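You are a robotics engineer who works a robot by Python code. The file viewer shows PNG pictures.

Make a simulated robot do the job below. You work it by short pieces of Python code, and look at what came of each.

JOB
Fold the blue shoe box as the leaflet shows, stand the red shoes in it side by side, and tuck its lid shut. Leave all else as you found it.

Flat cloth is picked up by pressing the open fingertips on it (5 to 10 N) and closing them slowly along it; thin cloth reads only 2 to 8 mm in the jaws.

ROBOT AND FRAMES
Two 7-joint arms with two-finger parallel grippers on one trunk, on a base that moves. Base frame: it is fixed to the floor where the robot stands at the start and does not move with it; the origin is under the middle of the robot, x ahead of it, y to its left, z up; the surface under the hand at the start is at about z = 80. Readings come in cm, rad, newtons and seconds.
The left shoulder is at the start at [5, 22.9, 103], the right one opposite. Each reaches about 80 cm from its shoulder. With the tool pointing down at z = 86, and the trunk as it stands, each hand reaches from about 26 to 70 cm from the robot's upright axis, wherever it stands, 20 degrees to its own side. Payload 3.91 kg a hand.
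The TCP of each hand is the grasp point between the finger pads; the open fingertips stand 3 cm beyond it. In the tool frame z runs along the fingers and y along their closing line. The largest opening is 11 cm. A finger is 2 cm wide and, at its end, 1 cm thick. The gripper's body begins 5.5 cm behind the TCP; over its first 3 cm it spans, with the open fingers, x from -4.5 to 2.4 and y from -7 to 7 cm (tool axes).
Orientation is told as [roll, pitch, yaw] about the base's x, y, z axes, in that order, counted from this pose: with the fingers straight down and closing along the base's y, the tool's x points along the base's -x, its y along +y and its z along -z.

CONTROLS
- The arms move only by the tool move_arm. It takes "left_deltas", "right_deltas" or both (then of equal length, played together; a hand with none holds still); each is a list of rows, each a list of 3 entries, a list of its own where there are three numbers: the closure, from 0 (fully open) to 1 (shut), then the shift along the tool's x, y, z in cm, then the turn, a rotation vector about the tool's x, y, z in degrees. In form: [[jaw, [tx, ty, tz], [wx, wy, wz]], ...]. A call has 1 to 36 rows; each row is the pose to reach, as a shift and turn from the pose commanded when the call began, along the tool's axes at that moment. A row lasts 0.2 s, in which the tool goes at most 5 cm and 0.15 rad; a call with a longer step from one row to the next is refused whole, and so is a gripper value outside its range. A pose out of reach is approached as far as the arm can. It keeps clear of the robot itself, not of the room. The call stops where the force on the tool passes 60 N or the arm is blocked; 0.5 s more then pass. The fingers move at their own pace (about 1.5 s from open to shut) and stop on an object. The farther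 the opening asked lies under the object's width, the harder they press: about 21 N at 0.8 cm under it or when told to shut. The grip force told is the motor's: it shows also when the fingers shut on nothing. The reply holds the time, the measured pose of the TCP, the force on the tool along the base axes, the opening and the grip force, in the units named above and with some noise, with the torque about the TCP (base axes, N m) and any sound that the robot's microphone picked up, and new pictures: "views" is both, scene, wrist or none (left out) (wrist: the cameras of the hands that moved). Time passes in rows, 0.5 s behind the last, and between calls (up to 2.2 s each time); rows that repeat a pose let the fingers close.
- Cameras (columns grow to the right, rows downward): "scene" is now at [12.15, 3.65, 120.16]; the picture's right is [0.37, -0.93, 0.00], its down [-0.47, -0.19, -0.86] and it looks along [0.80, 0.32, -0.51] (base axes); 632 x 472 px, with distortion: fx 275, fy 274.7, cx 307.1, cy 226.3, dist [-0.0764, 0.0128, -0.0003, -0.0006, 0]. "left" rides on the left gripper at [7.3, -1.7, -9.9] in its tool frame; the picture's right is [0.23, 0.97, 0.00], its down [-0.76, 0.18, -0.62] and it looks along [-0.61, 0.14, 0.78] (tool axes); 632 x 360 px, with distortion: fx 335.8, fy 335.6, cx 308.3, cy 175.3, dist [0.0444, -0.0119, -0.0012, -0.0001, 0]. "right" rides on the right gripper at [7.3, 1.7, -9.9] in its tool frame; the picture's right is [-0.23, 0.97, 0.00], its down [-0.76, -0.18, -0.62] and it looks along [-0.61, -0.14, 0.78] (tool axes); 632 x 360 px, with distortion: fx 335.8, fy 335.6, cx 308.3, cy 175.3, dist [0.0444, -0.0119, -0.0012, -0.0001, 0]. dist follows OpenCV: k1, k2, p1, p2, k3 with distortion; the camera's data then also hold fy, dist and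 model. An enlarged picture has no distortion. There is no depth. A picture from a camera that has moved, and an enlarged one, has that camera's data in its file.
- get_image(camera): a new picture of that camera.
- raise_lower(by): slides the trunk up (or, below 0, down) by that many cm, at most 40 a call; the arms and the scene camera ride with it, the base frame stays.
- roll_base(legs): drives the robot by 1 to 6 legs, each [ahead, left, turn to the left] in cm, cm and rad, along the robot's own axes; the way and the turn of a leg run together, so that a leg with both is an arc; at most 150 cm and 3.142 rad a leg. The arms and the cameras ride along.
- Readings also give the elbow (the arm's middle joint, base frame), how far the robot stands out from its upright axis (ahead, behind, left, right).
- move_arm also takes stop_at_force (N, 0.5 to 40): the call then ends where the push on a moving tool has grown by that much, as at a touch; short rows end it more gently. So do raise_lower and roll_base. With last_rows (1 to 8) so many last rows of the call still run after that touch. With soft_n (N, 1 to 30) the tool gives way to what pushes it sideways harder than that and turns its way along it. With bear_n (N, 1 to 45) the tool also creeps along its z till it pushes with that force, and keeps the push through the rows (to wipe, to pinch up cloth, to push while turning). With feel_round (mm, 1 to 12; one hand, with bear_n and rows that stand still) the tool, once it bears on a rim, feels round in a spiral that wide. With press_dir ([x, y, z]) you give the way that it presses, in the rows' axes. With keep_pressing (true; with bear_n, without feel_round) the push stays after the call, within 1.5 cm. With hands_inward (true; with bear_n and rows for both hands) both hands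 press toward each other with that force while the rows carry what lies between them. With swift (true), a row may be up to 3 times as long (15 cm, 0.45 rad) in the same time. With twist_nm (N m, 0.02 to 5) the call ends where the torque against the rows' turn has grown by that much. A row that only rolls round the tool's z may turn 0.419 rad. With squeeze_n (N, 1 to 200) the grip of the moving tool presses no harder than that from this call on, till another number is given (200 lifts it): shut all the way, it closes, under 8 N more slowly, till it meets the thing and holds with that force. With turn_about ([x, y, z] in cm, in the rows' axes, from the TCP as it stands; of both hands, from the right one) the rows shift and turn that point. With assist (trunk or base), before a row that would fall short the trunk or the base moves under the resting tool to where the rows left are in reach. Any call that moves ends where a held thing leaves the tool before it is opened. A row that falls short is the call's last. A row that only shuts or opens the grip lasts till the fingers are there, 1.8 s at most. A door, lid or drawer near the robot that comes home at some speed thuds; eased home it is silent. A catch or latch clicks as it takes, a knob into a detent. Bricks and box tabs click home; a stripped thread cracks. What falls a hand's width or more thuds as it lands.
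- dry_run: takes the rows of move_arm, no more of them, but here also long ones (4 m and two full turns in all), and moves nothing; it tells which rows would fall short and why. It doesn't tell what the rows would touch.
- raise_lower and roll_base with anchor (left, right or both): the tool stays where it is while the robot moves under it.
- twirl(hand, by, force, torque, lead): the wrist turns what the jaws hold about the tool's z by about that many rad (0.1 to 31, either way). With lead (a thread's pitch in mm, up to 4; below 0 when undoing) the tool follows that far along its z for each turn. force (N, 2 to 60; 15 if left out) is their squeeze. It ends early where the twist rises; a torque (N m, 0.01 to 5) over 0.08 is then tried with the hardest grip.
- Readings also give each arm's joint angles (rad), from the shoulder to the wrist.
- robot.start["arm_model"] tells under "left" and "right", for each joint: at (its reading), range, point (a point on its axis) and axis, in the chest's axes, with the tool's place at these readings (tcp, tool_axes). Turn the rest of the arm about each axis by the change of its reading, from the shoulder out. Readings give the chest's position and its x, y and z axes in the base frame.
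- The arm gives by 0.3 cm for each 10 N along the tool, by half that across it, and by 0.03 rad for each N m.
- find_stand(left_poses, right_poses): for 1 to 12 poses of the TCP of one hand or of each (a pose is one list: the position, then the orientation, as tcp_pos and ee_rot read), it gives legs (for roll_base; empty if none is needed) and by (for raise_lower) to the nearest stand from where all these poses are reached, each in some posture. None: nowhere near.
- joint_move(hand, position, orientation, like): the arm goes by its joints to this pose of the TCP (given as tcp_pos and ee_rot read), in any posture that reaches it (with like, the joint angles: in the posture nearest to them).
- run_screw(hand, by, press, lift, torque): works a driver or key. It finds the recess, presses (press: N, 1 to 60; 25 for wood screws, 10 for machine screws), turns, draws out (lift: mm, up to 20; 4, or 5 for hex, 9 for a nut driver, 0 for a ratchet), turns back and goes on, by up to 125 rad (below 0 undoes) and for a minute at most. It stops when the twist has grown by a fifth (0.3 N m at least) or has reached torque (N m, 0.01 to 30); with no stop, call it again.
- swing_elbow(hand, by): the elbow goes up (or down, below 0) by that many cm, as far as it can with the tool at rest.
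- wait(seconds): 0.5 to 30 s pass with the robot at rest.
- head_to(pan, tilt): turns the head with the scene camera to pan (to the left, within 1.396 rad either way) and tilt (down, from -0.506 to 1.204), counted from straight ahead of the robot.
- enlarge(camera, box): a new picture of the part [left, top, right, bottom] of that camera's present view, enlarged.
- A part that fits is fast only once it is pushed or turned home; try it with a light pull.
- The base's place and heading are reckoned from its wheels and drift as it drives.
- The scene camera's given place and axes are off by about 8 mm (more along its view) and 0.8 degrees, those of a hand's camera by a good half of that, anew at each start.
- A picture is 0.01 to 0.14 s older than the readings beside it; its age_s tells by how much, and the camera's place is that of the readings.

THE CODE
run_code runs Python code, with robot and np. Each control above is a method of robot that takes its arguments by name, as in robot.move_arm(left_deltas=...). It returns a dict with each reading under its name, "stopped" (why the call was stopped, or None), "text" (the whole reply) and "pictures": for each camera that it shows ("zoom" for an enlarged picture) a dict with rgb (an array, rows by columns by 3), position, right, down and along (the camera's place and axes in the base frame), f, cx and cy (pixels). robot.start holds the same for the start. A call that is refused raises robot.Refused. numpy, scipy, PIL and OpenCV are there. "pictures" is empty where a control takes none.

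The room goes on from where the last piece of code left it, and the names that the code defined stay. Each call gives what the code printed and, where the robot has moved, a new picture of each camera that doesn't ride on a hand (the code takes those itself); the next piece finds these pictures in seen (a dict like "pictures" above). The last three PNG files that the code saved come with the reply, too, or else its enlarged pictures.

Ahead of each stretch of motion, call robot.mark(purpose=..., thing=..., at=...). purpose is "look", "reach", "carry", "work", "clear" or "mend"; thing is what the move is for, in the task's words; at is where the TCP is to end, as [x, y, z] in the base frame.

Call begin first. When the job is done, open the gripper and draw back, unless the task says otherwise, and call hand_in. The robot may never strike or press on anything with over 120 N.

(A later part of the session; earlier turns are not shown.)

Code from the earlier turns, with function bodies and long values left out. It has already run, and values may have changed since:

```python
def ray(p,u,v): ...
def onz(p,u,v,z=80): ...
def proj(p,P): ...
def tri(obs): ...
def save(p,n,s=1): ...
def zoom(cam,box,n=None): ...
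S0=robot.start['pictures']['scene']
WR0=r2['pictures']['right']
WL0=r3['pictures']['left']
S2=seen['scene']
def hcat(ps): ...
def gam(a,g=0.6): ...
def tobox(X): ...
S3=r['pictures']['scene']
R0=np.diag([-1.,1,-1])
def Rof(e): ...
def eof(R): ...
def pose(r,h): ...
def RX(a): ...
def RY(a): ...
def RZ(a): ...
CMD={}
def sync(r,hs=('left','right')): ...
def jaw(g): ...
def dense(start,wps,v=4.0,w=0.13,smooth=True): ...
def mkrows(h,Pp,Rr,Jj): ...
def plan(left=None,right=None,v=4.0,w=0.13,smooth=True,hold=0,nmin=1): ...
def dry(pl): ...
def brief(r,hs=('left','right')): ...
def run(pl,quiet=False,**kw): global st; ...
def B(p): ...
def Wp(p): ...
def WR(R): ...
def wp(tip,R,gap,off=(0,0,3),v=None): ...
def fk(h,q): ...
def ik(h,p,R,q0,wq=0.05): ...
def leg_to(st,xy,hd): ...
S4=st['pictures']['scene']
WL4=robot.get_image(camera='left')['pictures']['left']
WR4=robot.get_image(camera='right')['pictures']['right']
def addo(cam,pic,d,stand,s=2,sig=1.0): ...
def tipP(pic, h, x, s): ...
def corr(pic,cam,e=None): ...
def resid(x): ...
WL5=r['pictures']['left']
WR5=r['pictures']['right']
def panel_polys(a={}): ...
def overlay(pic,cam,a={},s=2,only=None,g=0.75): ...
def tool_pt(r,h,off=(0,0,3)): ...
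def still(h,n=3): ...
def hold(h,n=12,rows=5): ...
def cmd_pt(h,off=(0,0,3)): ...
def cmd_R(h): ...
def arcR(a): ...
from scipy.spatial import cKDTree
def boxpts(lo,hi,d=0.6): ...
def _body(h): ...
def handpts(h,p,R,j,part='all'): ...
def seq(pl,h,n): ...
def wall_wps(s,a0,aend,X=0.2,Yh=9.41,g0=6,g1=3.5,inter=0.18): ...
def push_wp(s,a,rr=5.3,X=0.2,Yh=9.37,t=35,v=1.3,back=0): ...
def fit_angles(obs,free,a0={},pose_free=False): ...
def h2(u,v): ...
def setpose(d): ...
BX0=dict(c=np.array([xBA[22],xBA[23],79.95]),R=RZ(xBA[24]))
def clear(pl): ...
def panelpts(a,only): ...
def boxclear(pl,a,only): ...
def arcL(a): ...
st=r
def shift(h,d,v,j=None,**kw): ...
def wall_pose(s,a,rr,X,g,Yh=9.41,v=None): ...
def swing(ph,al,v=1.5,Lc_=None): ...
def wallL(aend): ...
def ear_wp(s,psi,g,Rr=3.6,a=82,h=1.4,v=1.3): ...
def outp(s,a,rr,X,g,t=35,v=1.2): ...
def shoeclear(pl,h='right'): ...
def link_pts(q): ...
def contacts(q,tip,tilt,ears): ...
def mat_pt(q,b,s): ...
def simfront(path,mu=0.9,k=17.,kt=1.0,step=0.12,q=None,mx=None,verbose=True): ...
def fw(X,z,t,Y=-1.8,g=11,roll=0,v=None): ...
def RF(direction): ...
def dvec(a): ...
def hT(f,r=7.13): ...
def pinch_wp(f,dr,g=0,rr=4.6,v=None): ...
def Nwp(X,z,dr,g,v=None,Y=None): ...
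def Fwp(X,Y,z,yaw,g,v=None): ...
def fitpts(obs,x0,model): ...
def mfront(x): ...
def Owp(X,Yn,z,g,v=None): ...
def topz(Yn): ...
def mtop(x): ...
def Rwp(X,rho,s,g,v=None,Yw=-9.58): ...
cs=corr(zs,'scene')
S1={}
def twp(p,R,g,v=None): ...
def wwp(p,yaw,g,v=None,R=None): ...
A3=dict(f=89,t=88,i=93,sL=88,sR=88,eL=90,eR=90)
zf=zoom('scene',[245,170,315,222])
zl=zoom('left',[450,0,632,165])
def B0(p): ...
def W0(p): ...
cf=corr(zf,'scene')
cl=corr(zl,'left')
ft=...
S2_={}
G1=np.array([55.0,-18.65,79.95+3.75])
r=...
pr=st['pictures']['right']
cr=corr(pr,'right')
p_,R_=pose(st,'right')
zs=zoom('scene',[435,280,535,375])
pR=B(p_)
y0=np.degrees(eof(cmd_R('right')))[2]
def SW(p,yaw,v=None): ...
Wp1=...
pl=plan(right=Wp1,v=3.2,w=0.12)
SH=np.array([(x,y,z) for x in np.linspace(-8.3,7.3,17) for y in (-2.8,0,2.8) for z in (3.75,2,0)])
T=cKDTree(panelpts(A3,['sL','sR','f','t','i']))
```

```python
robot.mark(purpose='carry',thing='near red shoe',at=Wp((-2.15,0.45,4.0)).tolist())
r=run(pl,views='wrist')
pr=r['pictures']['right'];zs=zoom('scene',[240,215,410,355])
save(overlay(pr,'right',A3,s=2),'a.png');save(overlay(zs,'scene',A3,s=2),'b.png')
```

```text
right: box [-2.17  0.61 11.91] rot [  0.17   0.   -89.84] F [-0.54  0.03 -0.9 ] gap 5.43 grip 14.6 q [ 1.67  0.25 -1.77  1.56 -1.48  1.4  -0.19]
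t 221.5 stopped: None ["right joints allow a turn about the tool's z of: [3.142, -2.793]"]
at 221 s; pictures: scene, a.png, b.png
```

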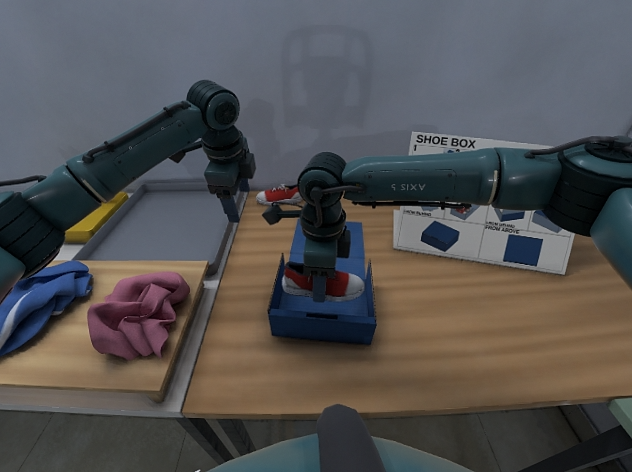

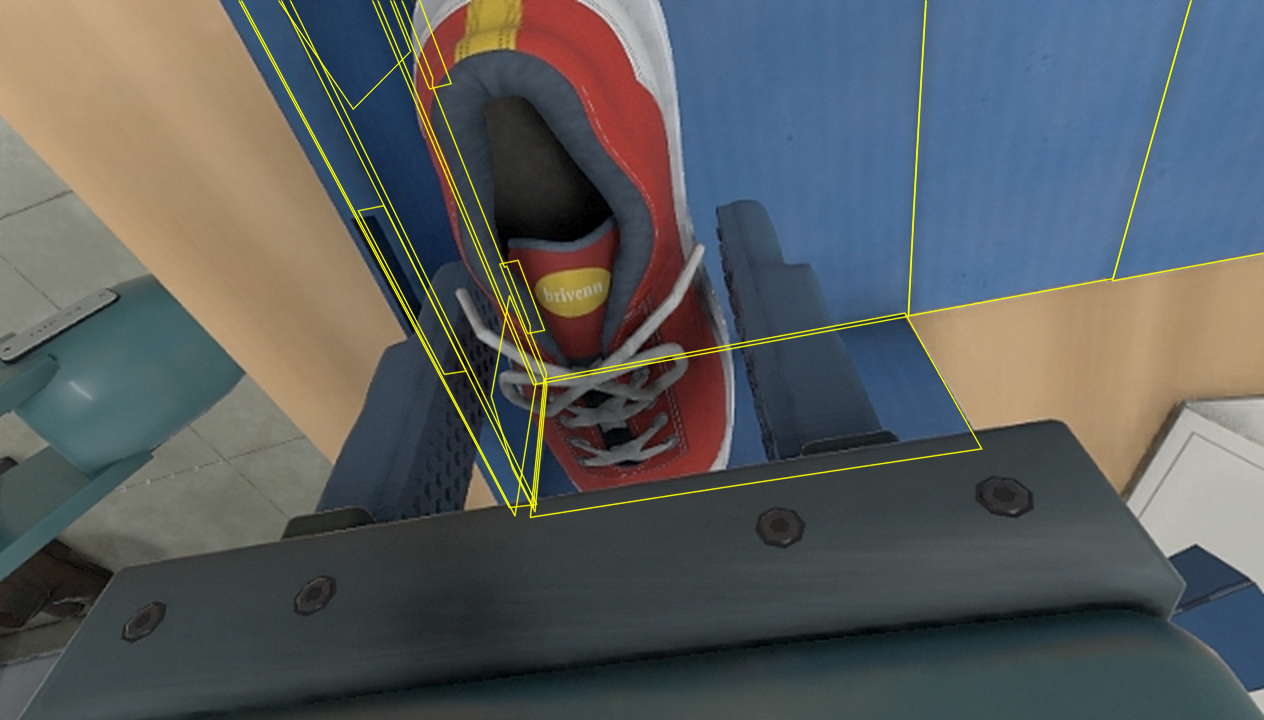

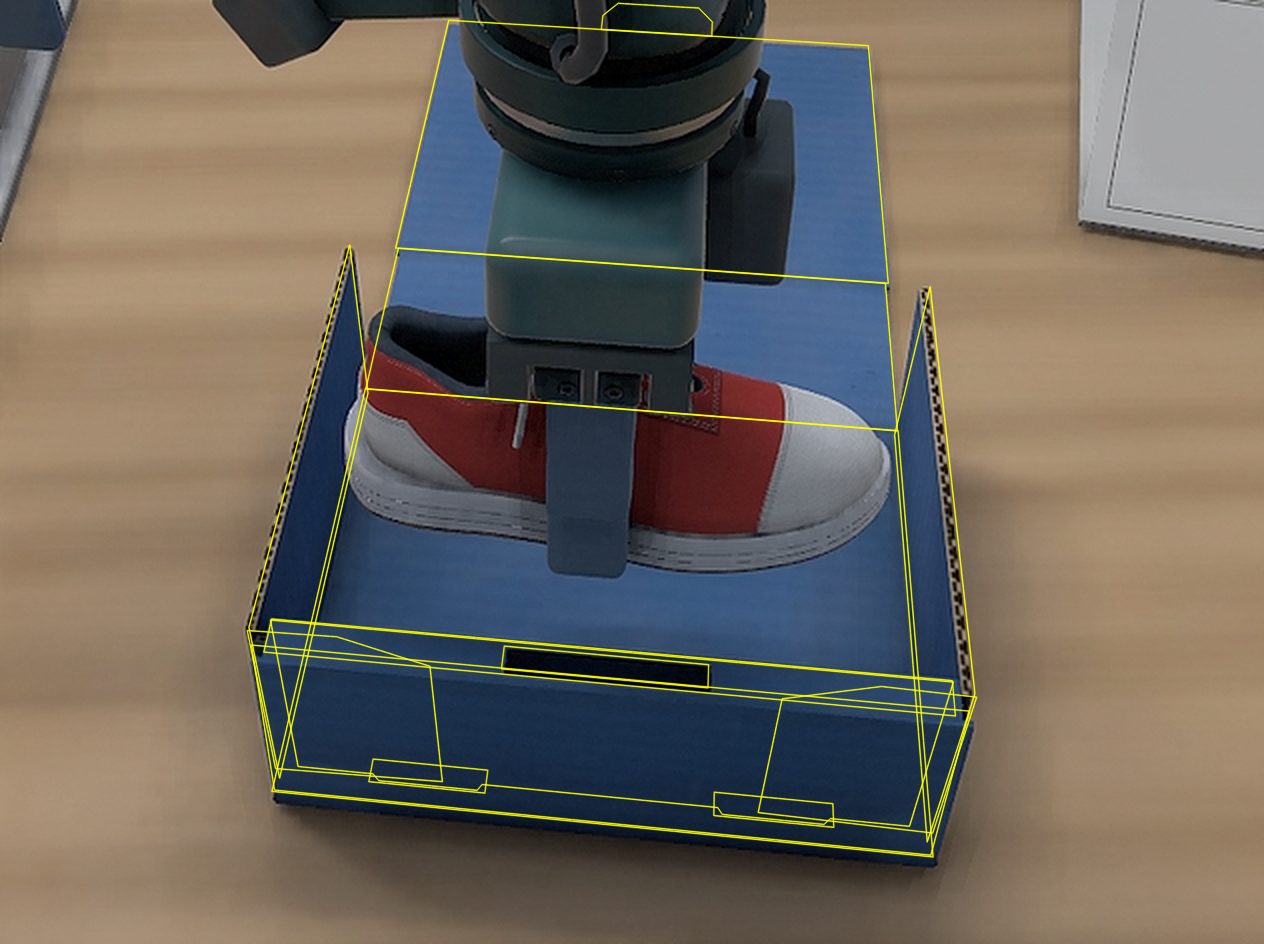

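```python
prA=pr
sync(st,('right',))
pl=plan(right=[SW((-2.1,0.45,7.5),-90,v=1.5),SW((-2.15,0.45,4.6),-90,v=1.2)],v=1.5)
r=run(pl)
r=run(plan(right=[SW((-2.15,0.45,3.85),-90)],v=0.3),stop_at_force=4,views='wrist')
pr=r['pictures']['right'];prB=pr;zs=zoom('scene',[240,215,410,355])
save(overlay(pr,'right',A3,s=2),'a.png');save(overlay(zs,'scene',A3,s=2),'b.png')
```

```text
right: box [-2.12  0.61  4.54] rot [ -0.11  -0.06 -90.42] F [ 0.32 -0.32 -0.4 ] gap 5.43 grip 13.5 q [ 1.54  0.23 -1.84  1.5  -1.57  1.29 -0.19]
t 223.0 stopped: None ["right joints allow a turn about the tool's z of: [3.142, -2.793]"]
right: box [-1.97  0.56  4.  ] rot [  0.    -0.06 -90.42] F [-0.63 -0.32  0.8 ] gap 5.43 grip 14.0 q [ 1.53  0.23 -1.85  1.5  -1.58  1.28 -0.2 ]
t 223.9 stopped: None ["right joints allow a turn about the tool's z of: [3.142, -2.793]"]
at 224 s; pictures: scene, a.png, b.png
```

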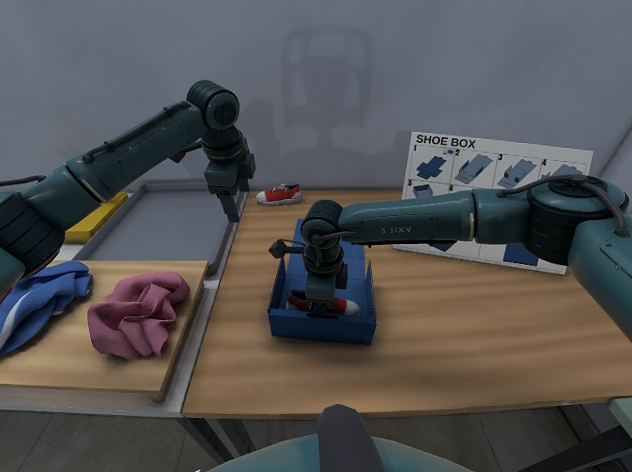

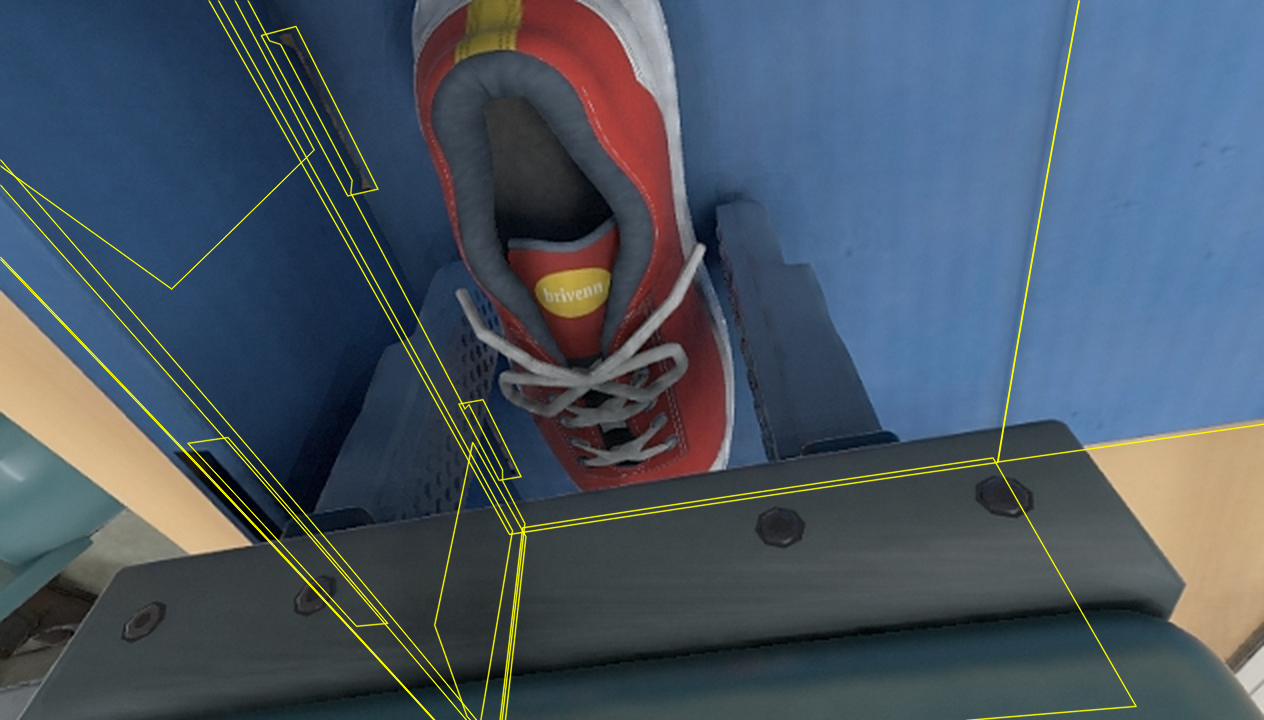

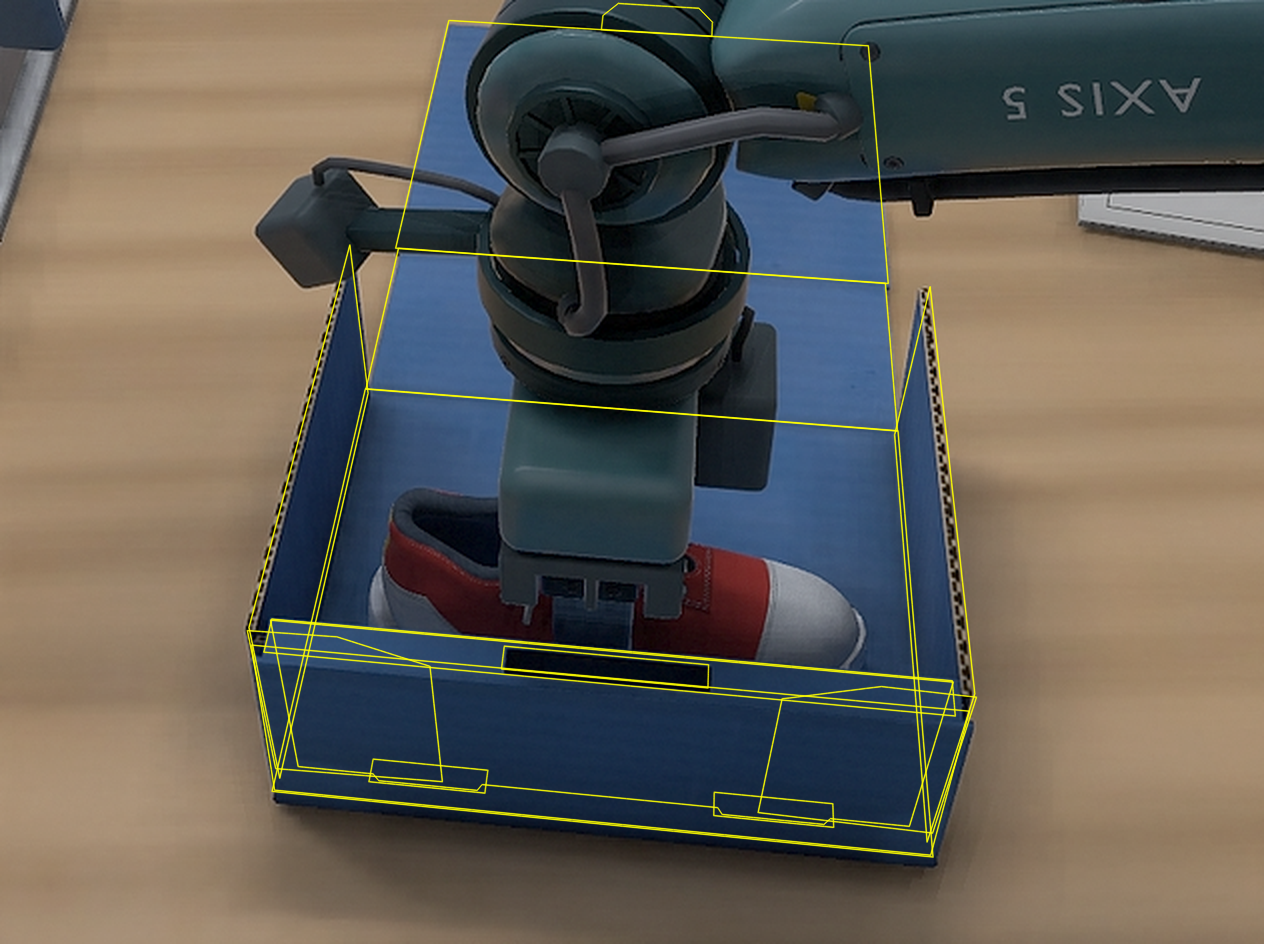

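```python
for k in ['S0','S2','S3','S4','Sx','zA','zB','zC','zD','zE','zF','zG','zH','zI','zJ','zK','f1','f2','f3','f4','f5','f6']:
    v=globals()[k];print(k,np.round(v['position'],1),np.round(v['along'],2),round(v['f']))
im=np.vstack([np.hstack([S0['rgb'],S2['rgb']]),np.hstack([S3['rgb'],S4['rgb']])]);save(gam(im,0.8),'a.png')
im=np.vstack([np.hstack([WR0['rgb'],WL0['rgb']]),np.hstack([WR4['rgb'],WL4['rgb']]),np.hstack([WR5['rgb'],WL5['rgb']])]);save(gam(im,0.8),'b.png')
```

```text
S0 [ 12.2   3.6 120.2] [ 0.8   0.32 -0.51] 275
S2 [ 12.8  -2.5 140.9] [ 0.87 -0.22 -0.44] 275
S3 [ 10.5  -0.  135.9] [ 0.54 -0.   -0.84] 275
S4 [ 34.2  19.5 129.2] [ 0.78 -0.18 -0.6 ] 275
Sx [ 33.7  20.7 128.7] [ 0.78 -0.17 -0.6 ] 275
zA [ 12.8  -2.5 121. ] [ 0.87 -0.22 -0.44] 762
zB [ 12.8  -2.5 121. ] [ 0.87 -0.22 -0.44] 932
zC [ 12.8  -2.5 121. ] [ 0.87 -0.22 -0.44] 2400
zD [ 12.8  -2.5 121. ] [ 0.87 -0.22 -0.44] 1808
zE [ 40.4  -8.8 103.1] [ 0.61 -0.14 -0.78] 506
zF [ 35.6  23.5 103.3] [ 0.61  0.14 -0.78] 636
zG [ 12.8  -2.5 140.9] [ 0.87 -0.22 -0.44] 1068
zH [ 12.8  -2.5 140.9] [ 0.87 -0.22 -0.44] 1280
zI [ 34.2  19.5 129.2] [ 0.78 -0.18 -0.6 ] 766
zJ [ 34.2  19.5 129.2] [ 0.78 -0.18 -0.6 ] 900
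zK [ 34.2  19.5 129.2] [ 0.78 -0.18 -0.6 ] 833
f1 [ 40.1  -8.7 103.2] [ 0.61 -0.14 -0.78] 1008
f2 [ 40.1  -8.7 103.2] [ 0.61 -0.14 -0.78] 1095
f3 [ 12.8  -2.5 140.9] [ 0.87 -0.22 -0.44] 2217
f4 [ 12.8  -2.5 140.9] [ 0.87 -0.22 -0.44] 1828
f5 [ 35.7  23.5 103.2] [ 0.6   0.14 -0.78] 1100
f6 [ 35.7  23.5 103.2] [ 0.6   0.14 -0.78] 1096
at 224 s; pictures: a.png, b.png
```

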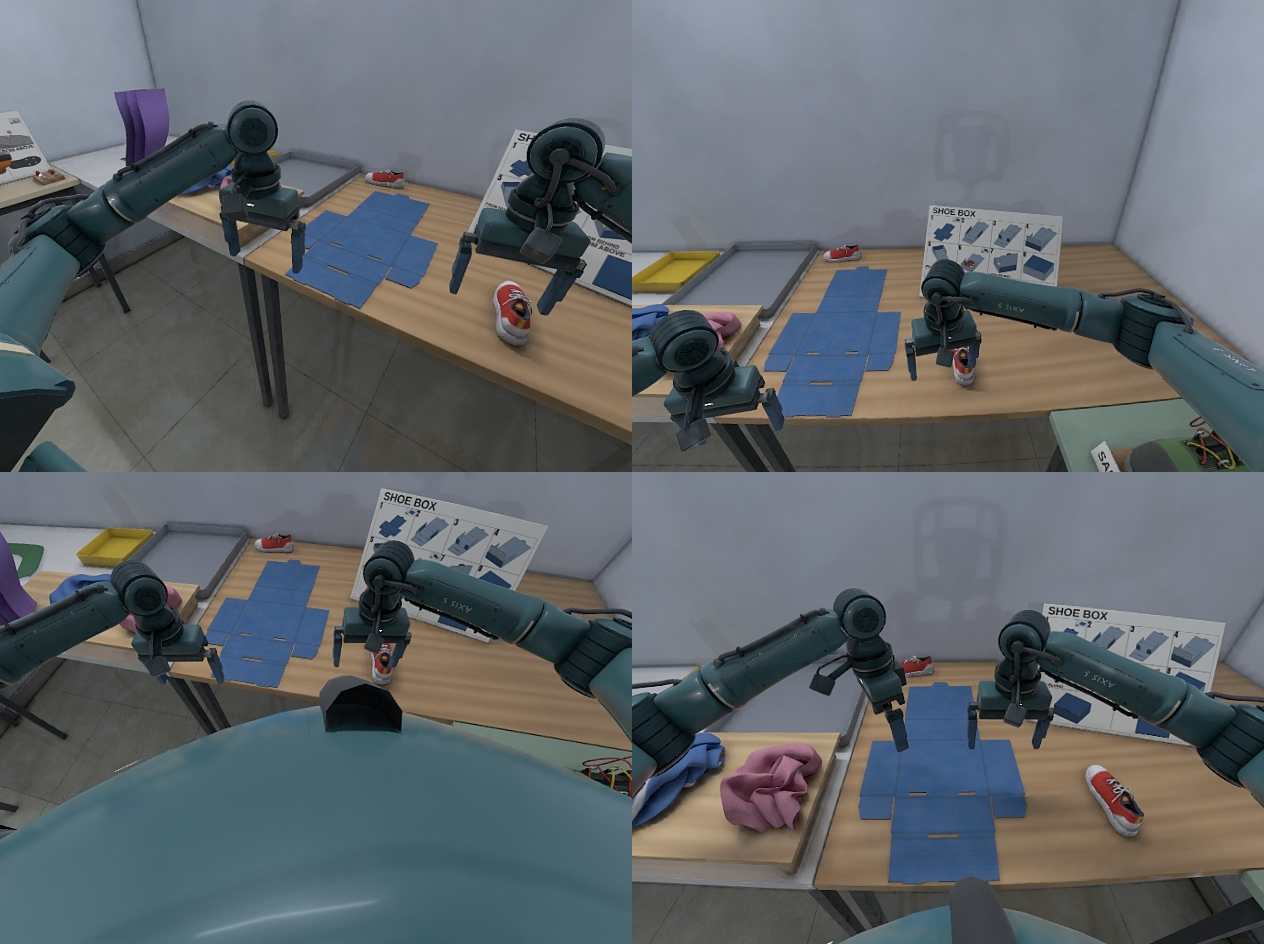

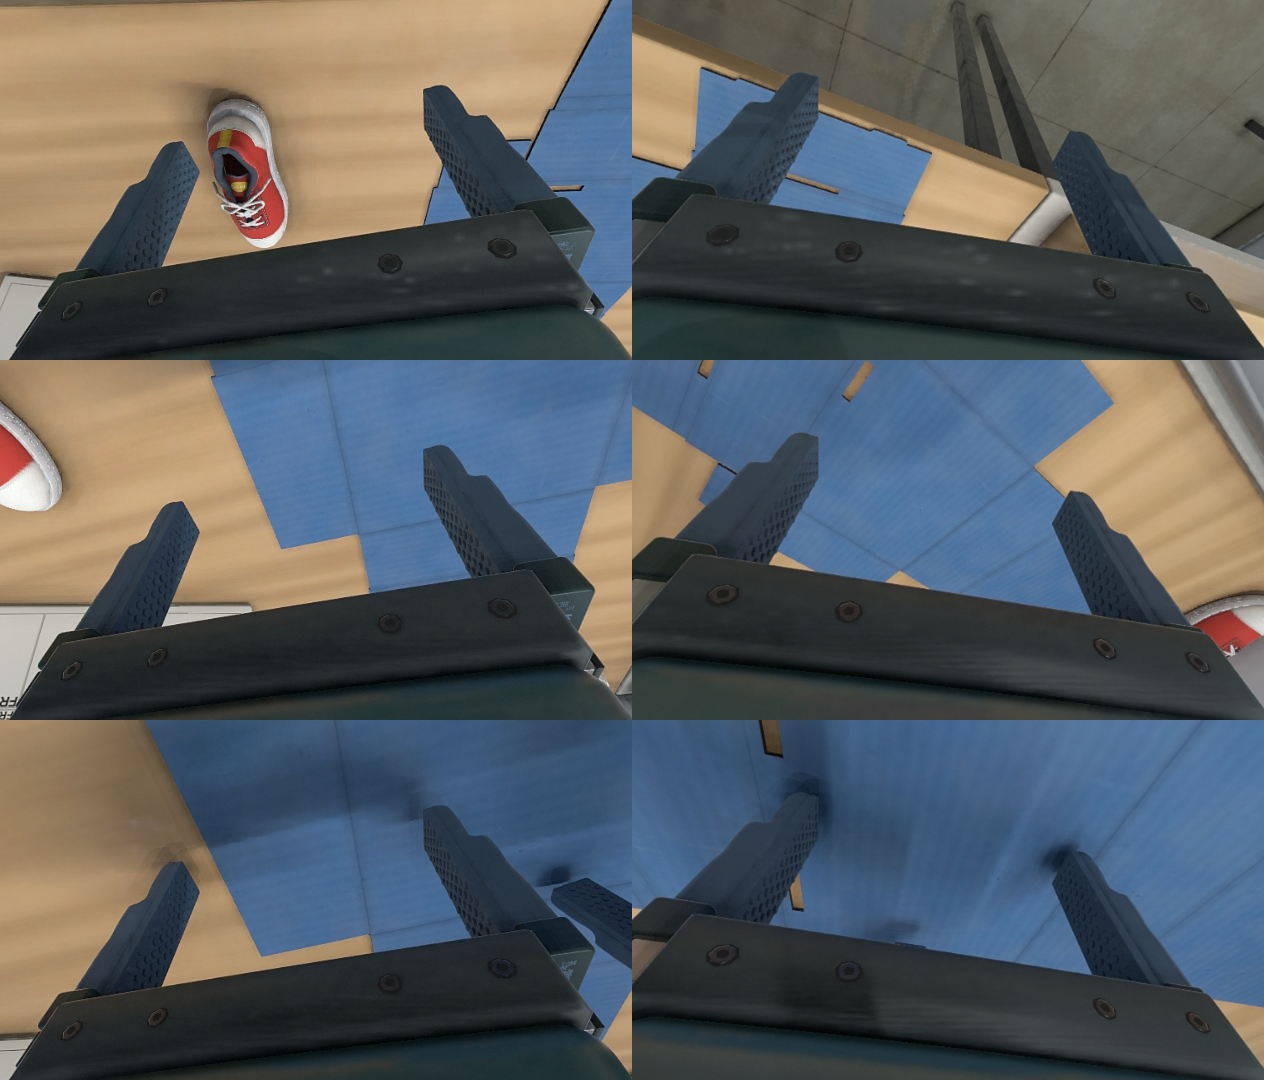

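```python
sync(st,('right',))
Rr=RZ(-90)@R0
pl=plan(right=[twp((-2.2,0.55,4.0),Rr,0)],v=0.15)
CMD['right'][2]=jaw(5.4)
pl=plan(right=[twp((-2.15,0.55,4.02),Rr,6.1,v=0.1)],v=0.15,hold=1)
robot.mark(purpose='clear',thing='near red shoe',at=Wp((-15,-10,23)).tolist())
r=run(pl)
if r['right_finger_gap']>5.85:
    pl=plan(right=[twp((-2.1,0.55,7),Rr,6.1,v=1.3),twp((-2.1,0.4,12),Rr,6.1,v=2.2),twp((-7,-3,19),Rr,6.1),twp((-15,-10,23),Rr,6.1)],v=3.2);dry(pl)
    r=run(pl,views='wrist');prC=r['pictures']['right']
    zs=zoom('scene',[240,215,410,355]);save(gam(prC['rgb'],0.7),'a.png',2);save(gam(prA['rgb'],0.7),'c.png',2);save(overlay(zs,'scene',A3,s=2),'b.png')
```

```text
right: box [-2.33  0.46  3.78] rot [ -0.11   0.   -89.84] F [ 0.28 -0.22  0.6 ] gap 6.12 grip 0.0 q [ 1.53  0.23 -1.85  1.5  -1.59  1.28 -0.2 ]
t 224.6 stopped: None ["right joints allow a turn about the tool's z of: [3.142, -2.793]"]
11 rows: every row is in reach
right: box [-15.02 -10.27  22.8 ] rot [  0.     0.11 -89.84] F [-0.13  0.06 -0.3 ] gap 6.12 grip 0.0 q [ 1.92  0.67 -1.61  2.22 -1.25  1.54  0.07]
t 227.3 stopped: None ["right joints allow a turn about the tool's z of: [3.491, -3.142]"]
at 227 s; pictures: scene, a.png, c.png, b.png
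```

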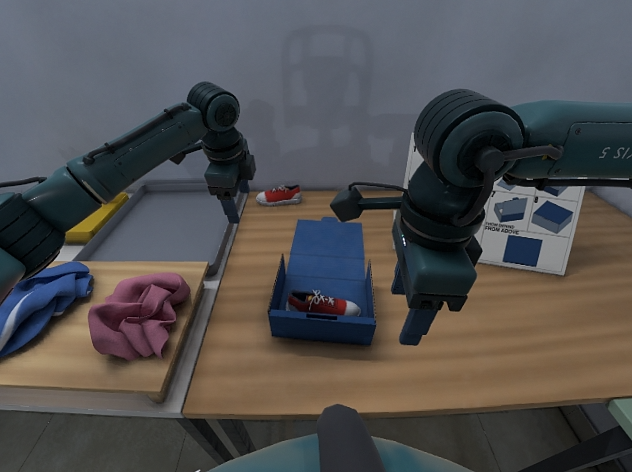

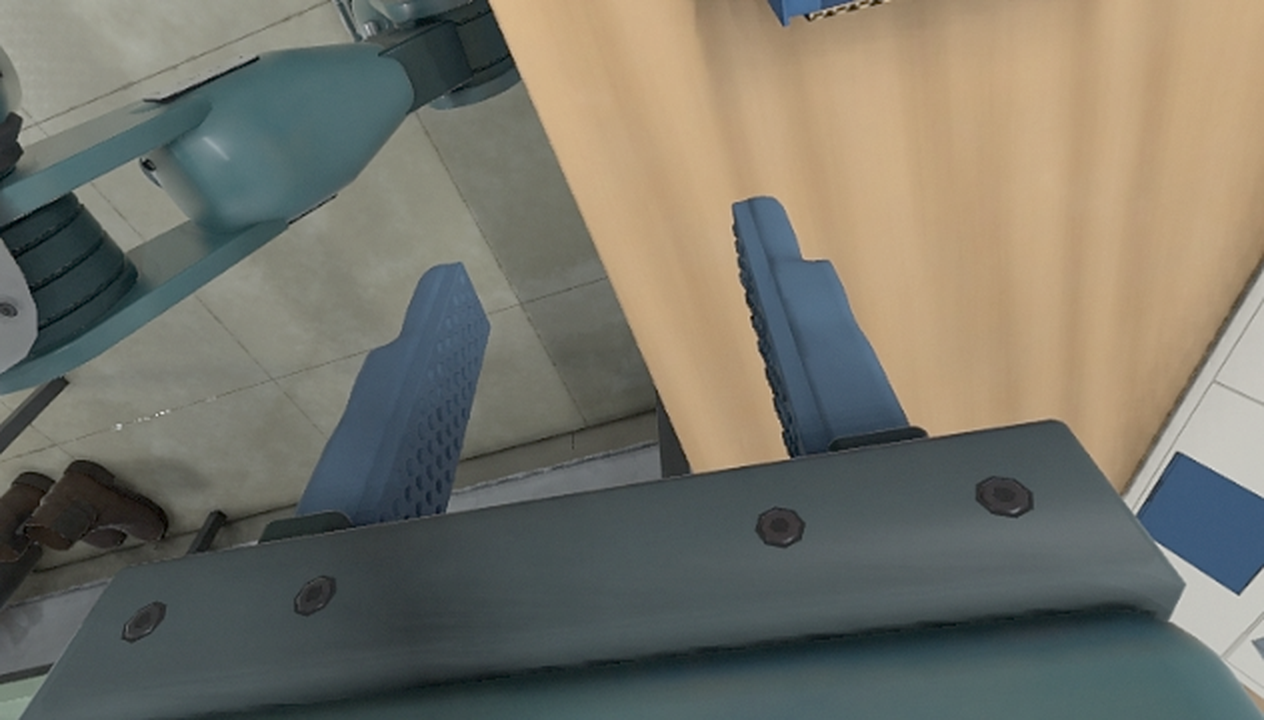

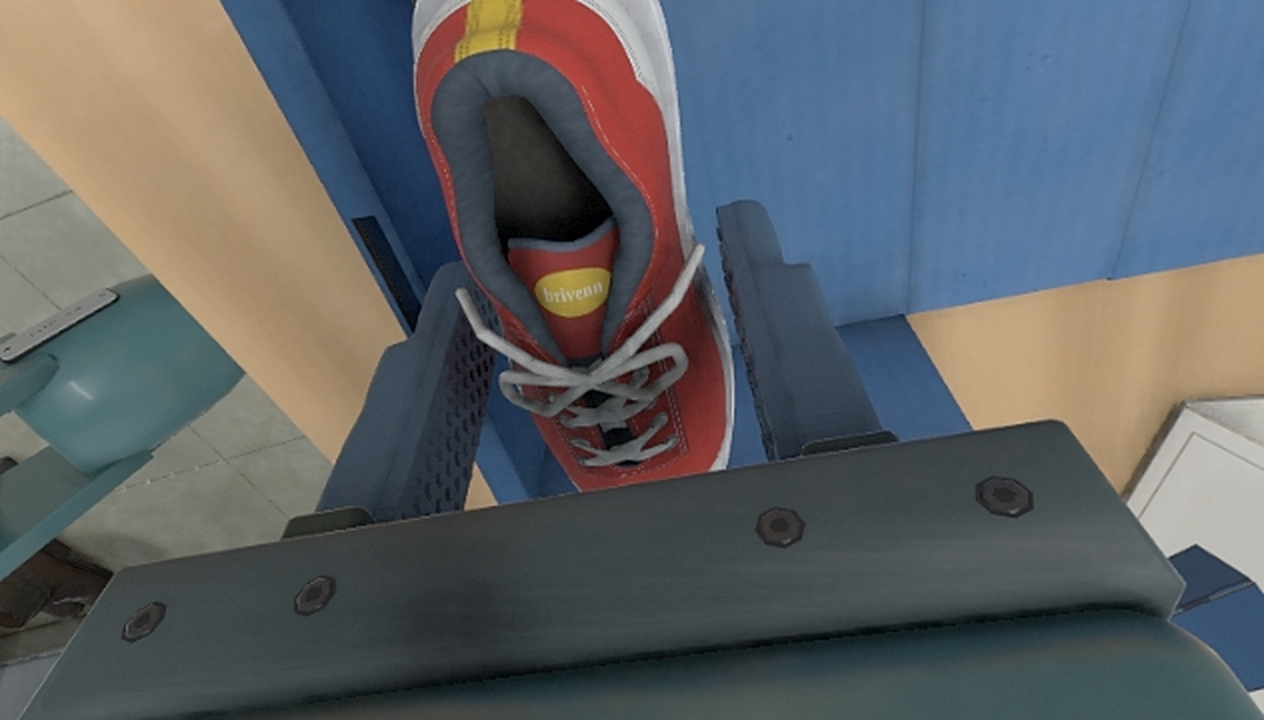

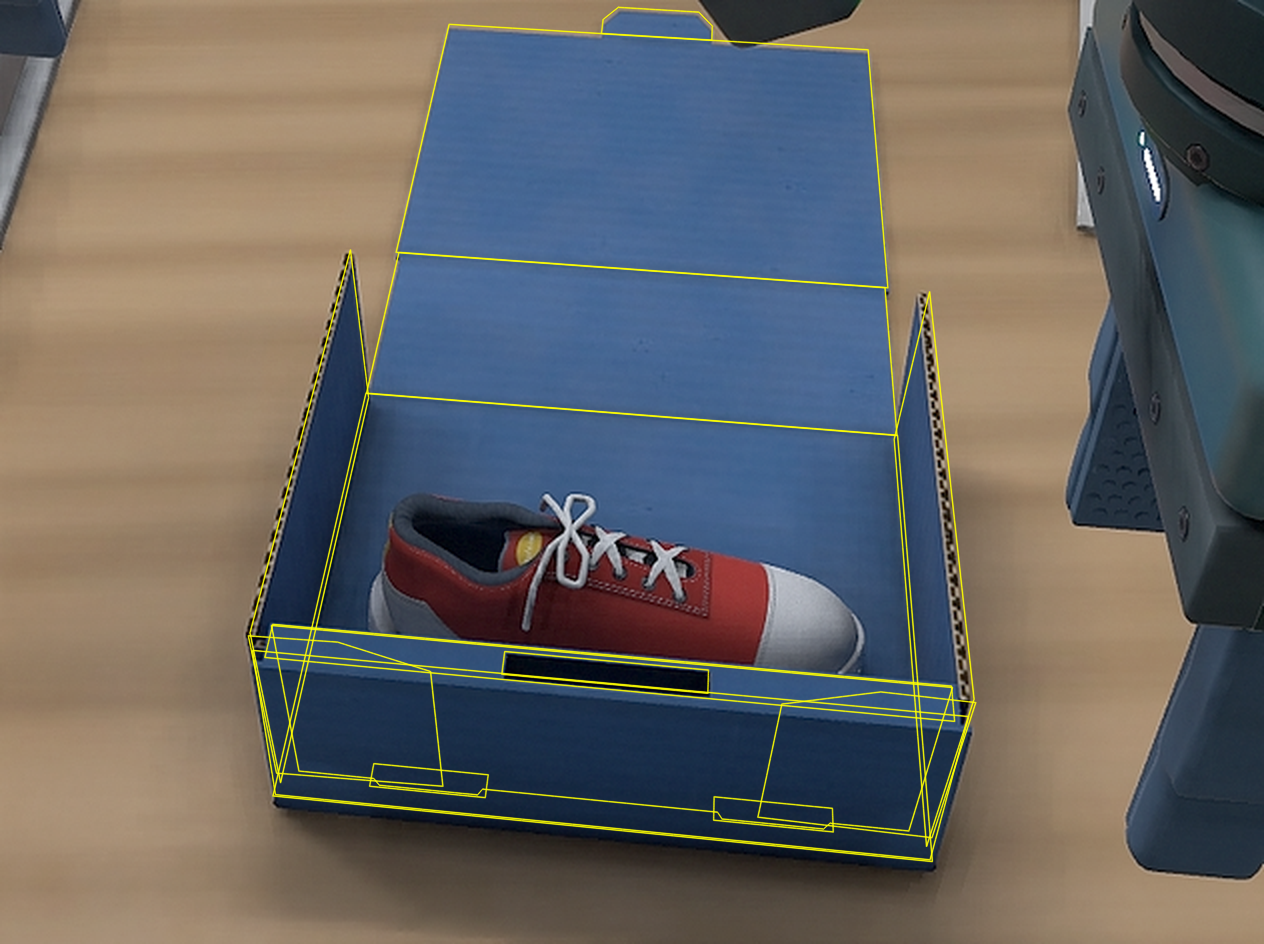

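```python
sync(st)
x_,y_,h_=st['robot x, y, heading']
def RB(p): return RZ(-np.degrees(h_))@(np.array(p)-[x_,y_,0])
ca=corr(prA,'right');cc=corr(prC,'right')
for nm,a,b in (('plate1',(116,295),(257,60)),('plate2',(3,358),(158,101)),('fork',(152,453),(287,222)),('fork2',(56,355),(210,102))):
    X,e=tri([(ca,*h2(*a)),(cc,*h2(*b))]);print(nm,RB(X),e)
print('wheel',[RB(onz(cc,*h2(470,105),z)) for z in (0,5,10)])
for uv in [(110,230),(130,270),(35,320),(8,308),(0,390),(10,140),(15,70)]:
    print(uv,[RB(onz(cc,*h2(*uv),z)).round(0) for z in (60,70,80)])
z1=zoom('right',[0,0,280,230]);save(gam(z1['rgb'],0.7),'a.png',2)
Gs=W0((39.6,8.6,3.9))
for tilt in (0,10,20,30):
    Rg=BX0['R']@RY(-tilt)@RZ(-82)@R0
    r=robot.find_stand(left_poses=[Gs.tolist()+list(map(float,eof(Rg)))]);print(tilt,r['text'])
```

```text
plate1 [ 5.13 -8.02 60.1 ] [np.float64(0.1), np.float64(0.1)]
plate2 [ 0.5  -7.6  66.04] [np.float64(0.07), np.float64(0.07)]
fork [  3.49 -17.89  66.57] [np.float64(0.03), np.float64(0.03)]
fork2 [ 3.43 -8.73 65.61] [np.float64(0.12), np.float64(0.12)]
wheel [array([  0.07, -31.21,   0.  ]), array([  1.61, -29.94,   5.  ]), array([  3.15, -28.67,  10.  ])]
(110, 230) [array([-16., -16.,  60.]), array([ -6., -13.,  70.]), array([  3., -11.,  80.])]
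(130, 270) [array([-17., -20.,  60.]), array([ -7., -17.,  70.]), array([  2., -13.,  80.])]
(35, 320) [array([-30., -22.,  60.]), array([-17., -18.,  70.]), array([ -5., -14.,  80.])]
(8, 308) [array([-31., -20.,  60.]), array([-18., -16.,  70.]), array([ -6., -13.,  80.])]
(0, 390) [array([-40., -27.,  60.]), array([-26., -23.,  70.]), array([-12., -18.,  80.])]
(10, 140) [array([-17.,  -7.,  60.]), array([-7., -6., 70.]), array([ 3., -5., 80.])]
(15, 70) [array([-12.,  -3.,  60.]), array([-3., -3., 70.]), array([ 6., -3., 80.])]
0 legs: None
by: None
10 legs: None
by: None
20 legs: [[7.5, -7.5, 0.0], [0.0, 0.0, -1.571]]
by: -10.0
30 legs: [[7.5, -7.5, 0.0], [0.0, 0.0, -0.524]]
by: -10.0
at 227 s; pictures: scene, a.png
```

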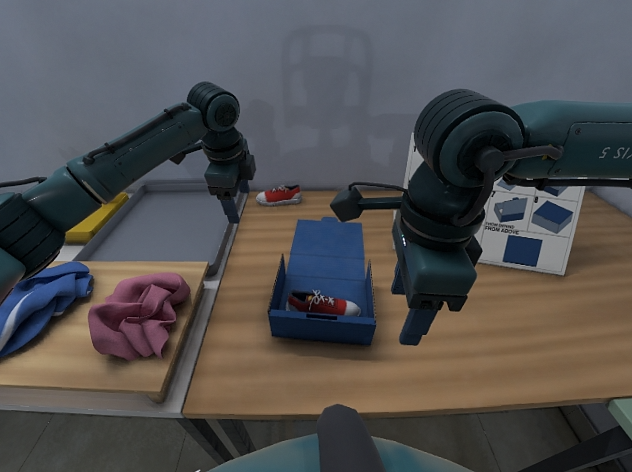

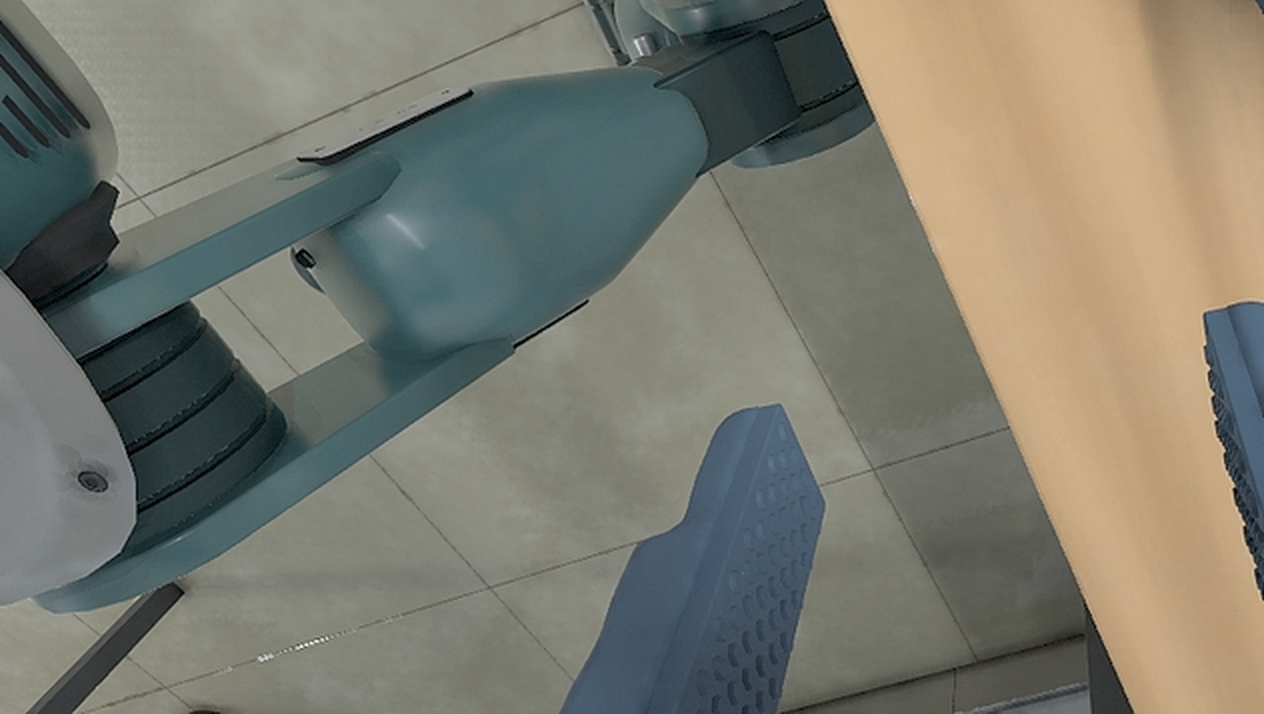

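```python
H0=np.degrees(np.arctan2(BX0['R'][1,0],BX0['R'][0,0]))
def chest(ax,hd,z): return W0((ax[0],ax[1],0))*[1,1,0]+[0,0,z],RZ(H0+hd)
def ikw(h,p,R,ch,q0):
    c,Rc=ch;q,e=ik(h,Rc.T@(p-c),Rc.T@R,np.array(q0));el=fk(h,q)[2][3];return q,e,B0(c+Rc@el)
a0=B0([x_,y_,80])[:2];h0=np.degrees(h_)-H0;print(a0,h0,st['chest position'])
q=np.array(st['left_joint angles']);pL,RL=pose(st,'left')
a1=np.array([-42,-9.]);h1=-58
for s in np.linspace(0,1,7):
    q,e,el=ikw('left',pL,RL,chest(a0+(a1-a0)*s,h0+(h1-h0)*s,113),q);print(round(s,2),q.round(2),round(e,2),el.round(0))
# far shoe: rigid fit from the near shoe's marks
ks=['lace','knot','eye','hp','hpb','cap','pc'];P1=np.array([S1[k][:2] for k in ks]);P2=np.array([S2_[k][:2] for k in ks])
c1,c2=P1.mean(0),P2.mean(0);Hm=(P1-c1).T@(P2-c2);ang=np.degrees(np.arctan2(Hm[0,1]-Hm[1,0],Hm[0,0]+Hm[1,1]));R2=RZ(ang)[:2,:2]
print('turn',ang,np.round((P1-c1)@R2.T+c2-P2,2))
G2=np.r_[(np.array([54.97,-18.55])-c1)@R2.T+c2,83.9];print(G2,B0(G2),'axis in BX0',ang-7.5-H0)
for tilt in (8,12,16):
    Rg=BX0['R']@RZ(ang-7.5-H0-90)@RY(-tilt)@RZ(-90)@R0
    qq=q.copy()
    for s in np.linspace(0,1,6):
        qq,e,el=ikw('left',pL+(G2-pL)*s,Rg,chest(a1,h1,113),qq)
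    print(tilt,qq.round(2),round(e,2),el.round(0))
```

```text
[-50.78  -0.25] -1.1404977071576372 [22.01, 22.17, 113.54]
0.0 [ 1.45  0.47 -1.18  1.31  1.19 -1.69 -0.91] 0.0 [-17.  34.  30.]
0.17 [ 1.38  0.8  -1.12  1.6   1.24 -1.73 -0.8 ] 0.0 [-14.  36.  30.]
0.33 [ 1.32  1.15 -1.08  1.84  1.33 -1.71 -0.73] 0.0 [-13.  38.  30.]
0.5 [ 1.29  1.54 -1.09  2.02  1.44 -1.61 -0.7 ] 0.0 [-13.  38.  33.]
0.67 [ 1.34  1.94 -1.2   2.16  1.53 -1.5  -0.76] 0.0 [-15.  37.  36.]
0.83 [ 1.42  2.33 -1.3   2.25  1.57 -1.45 -0.89] 0.0 [-18.  34.  37.]
1.0 [ 2.09  2.57 -1.38  2.26  1.35 -2.01 -1.13] 0.26 [-16.  27.  21.]
turn 91.05490965726456 [[-0.04  0.01]
 [-0.25 -0.05]
 [-0.07  0.02]
 [ 0.13 -0.06]
 [ 0.08  0.03]
 [ 0.07  0.07]
 [ 0.09 -0.02]]
[112.02  12.51  83.9 ] [39.43  8.68  3.95] axis in BX0 95.24866656103737
8 [ 1.68  1.49 -2.23  0.73  1.97 -1.09 -1.29] 0.0 [ 8. 12. 32.]
12 [ 1.89  1.56 -2.37  0.85  1.82 -1.02 -1.2 ] 0.0 [ 8. 13. 32.]
16 [ 2.19  1.65 -2.54  0.96  1.61 -1.01 -1.1 ] 0.0 [ 6. 15. 31.]
at 227 s; pictures: none, as the robot has not moved
```

```python
Rg=BX0['R']@RZ(5.2)@RY(-10)@RZ(-90)@R0
Pa=W0((12.5,3.5,17))
pl=plan(left=[[Pa,Rg,jaw(7.2)]],v=3.2);dry(pl);clear(pl)
q=np.array(st['left_joint angles'])
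for s in np.linspace(0,1,4): q,e,el=ikw('left',pL+(Pa-pL)*s,Rg,chest(a0,h0,113),q)
for s in np.linspace(0,1,9):
    q,e,el=ikw('left',Pa,Rg,chest(a0+(a1-a0)*s,h0+(h1-h0)*s,113),q);print(round(s,2),q.round(2),round(e,2),el.round(0))
for s in np.linspace(0,1,5):
    q,e,el=ikw('left',Pa+(G2-Pa)*s,Rg,chest(a1,h1,113),q);print(round(s,2),q.round(2),round(e,2),el.round(0))
leg=leg_to(st,W0((a1[0],a1[1],0))[:2],np.radians(H0+h1));print(leg)
for s in np.linspace(0,1,6):
    t=leg[2]*s+1e-6;V=np.array([[np.sin(t)/t,-(1-np.cos(t))/t],[(1-np.cos(t))/t,np.sin(t)/t]]);a=a0+RZ(h0)[:2,:2]@V@np.array(leg[:2])*s
    print(a.round(1),round(np.linalg.norm(a-[-20.7,16.4]),1),'right hand',(a+RZ(h0+np.degrees(t))[:2,:2]@RB(st['right_tcp_pos'])[:2]).round(0),'elbow',(a+RZ(h0+np.degrees(t))[:2,:2]@RB(st['right_elbow'])[:2]).round(0),st['right_elbow'][2])
print(st['stands out'])
```

```text
4 rows: every row is in reach
hand-hand [18.8 18.3 18.3 18.7] 
lowest L,R [13.25 19.8 ] left to neighbour 11.5
0.0 [ 1.49  0.04 -1.23  0.78  1.14 -1.62 -0.77] 0.0 [-14.  21.  31.]
0.12 [ 1.42  0.33 -1.2   1.13  1.16 -1.7  -0.62] 0.0 [-11.  25.  29.]
0.25 [ 1.37  0.6  -1.15  1.39  1.19 -1.75 -0.51] 0.0 [-8. 27. 28.]
0.38 [ 1.31  0.85 -1.11  1.61  1.24 -1.77 -0.43] 0.0 [-6. 28. 28.]
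0.5 [ 1.24  1.11 -1.07  1.79  1.31 -1.74 -0.36] 0.0 [-5. 29. 29.]
0.62 [ 1.19  1.4  -1.06  1.95  1.39 -1.66 -0.32] 0.0 [-4. 30. 31.]
0.75 [ 1.18  1.7  -1.12  2.09  1.48 -1.54 -0.32] 0.0 [-5. 30. 35.]
0.88 [ 1.22  2.   -1.23  2.19  1.54 -1.44 -0.37] 0.0 [-6. 29. 38.]
1.0 [ 1.27  2.29 -1.34  2.26  1.57 -1.37 -0.46] 0.0 [-9. 27. 39.]
0.0 [ 1.27  2.29 -1.34  2.26  1.57 -1.37 -0.46] 0.0 [-9. 27. 39.]
0.25 [ 1.25  2.15 -1.44  2.    1.52 -1.28 -0.58] 0.0 [-5. 26. 38.]
0.5 [ 1.25  2.   -1.52  1.7   1.54 -1.19 -0.73] 0.0 [-1. 23. 37.]
0.75 [ 1.24  1.8  -1.59  1.33  1.62 -1.12 -0.93] 0.0 [ 3. 19. 35.]
1.0 [ 1.18  1.53 -1.63  0.79  1.83 -1.08 -1.23] 0.0 [ 8. 13. 32.]
[12.462888664152223, -3.415140135342902, -0.9923855260553645]
[-50.8  -0.2] 34.4 right hand [-19. -11.] elbow [-22. -41.] 121.95
[-48.4  -1.2] 32.8 right hand [-19. -18.] elbow [-28. -47.] 121.95
[-46.2  -2.6] 31.9 right hand [-21. -25.] elbow [-36. -51.] 121.95
[-44.4  -4.5] 31.6 right hand [-24. -31.] elbow [-44. -54.] 121.95
[-43.   -6.6] 32.0 right hand [-29. -37.] elbow [-52. -55.] 121.95
[-42.  -9.] 33.1 right hand [-34. -42.] elbow [-60. -55.] 121.95
[65.1, 29.5, 42.4, 46.3]
at 227 s; pictures: scene
```

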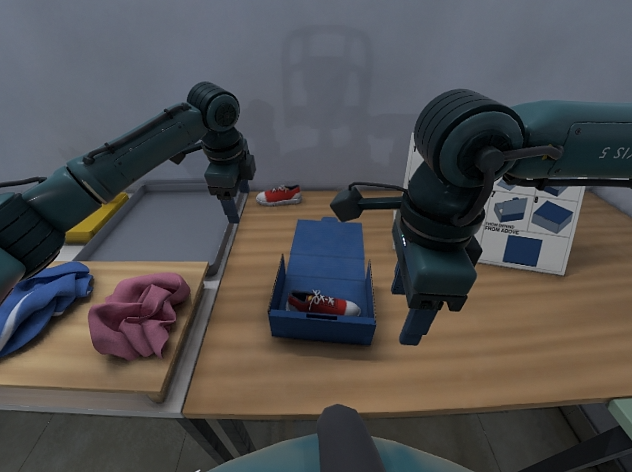

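```python
Pa=W0((14,3.5,17))
pl=plan(left=[[Pa,Rg,jaw(7.2)]],v=3.2);dry(pl)
def legs_through(st,pts):
    s=dict(st);out=[]
    for ax,hd in pts:
        xy=W0((ax[0],ax[1],0))[:2];out.append(leg_to(s,xy,np.radians(H0+hd)));s={'robot x, y, heading':[xy[0],xy[1],np.radians(H0+hd)]}
    return out
a1=np.array([-42.5,-10.]);h1=-57
legs=legs_through(st,[((-47,-5.5),-22),(a1,h1)]);print(legs)
print(ikw('left',G2,Rg,chest(a1,h1,113),q));print(ikw('left',Pa,Rg,chest(a1,h1,113),[1.27,2.29,-1.34,2.26,1.57,-1.37,-0.46]))
robot.mark(purpose='reach',thing='far red shoe',at=G2.tolist())
r=run(pl,views='wrist');plA=r['pictures']['left']
save(overlay(plA,'left',A3,s=2),'a.png')
```

```text
4 rows: every row is in reach
[[4.78592155671802, -4.409768391247835, -0.3640669953374056], [6.434237707600474, -0.6195466247415645, -0.6108652381980155]]
(array([ 1.18,  1.49, -1.62,  0.72,  1.84, -1.09, -1.29]), np.float64(5.415748049742729e-05), array([ 7.48, 11.5 , 31.2 ]))
(array([ 1.26,  2.24, -1.34,  2.18,  1.57, -1.37, -0.51]), np.float64(1.8938894240510407e-05), array([-8.35, 26.25, 38.85]))
left: box [16.01  8.12 17.09] rot [ 10.08   0.06 -78.1 ] F [-0.38 -0.13  0.4 ] gap 7.29 grip 0.1 q [ 1.5  -0.03 -1.21  0.63  1.11 -1.59 -0.85]
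t 228.5 stopped: None ["left joints allow a turn about the tool's z of: [2.094, -3.84]"]
at 228 s; pictures: scene, a.png
```

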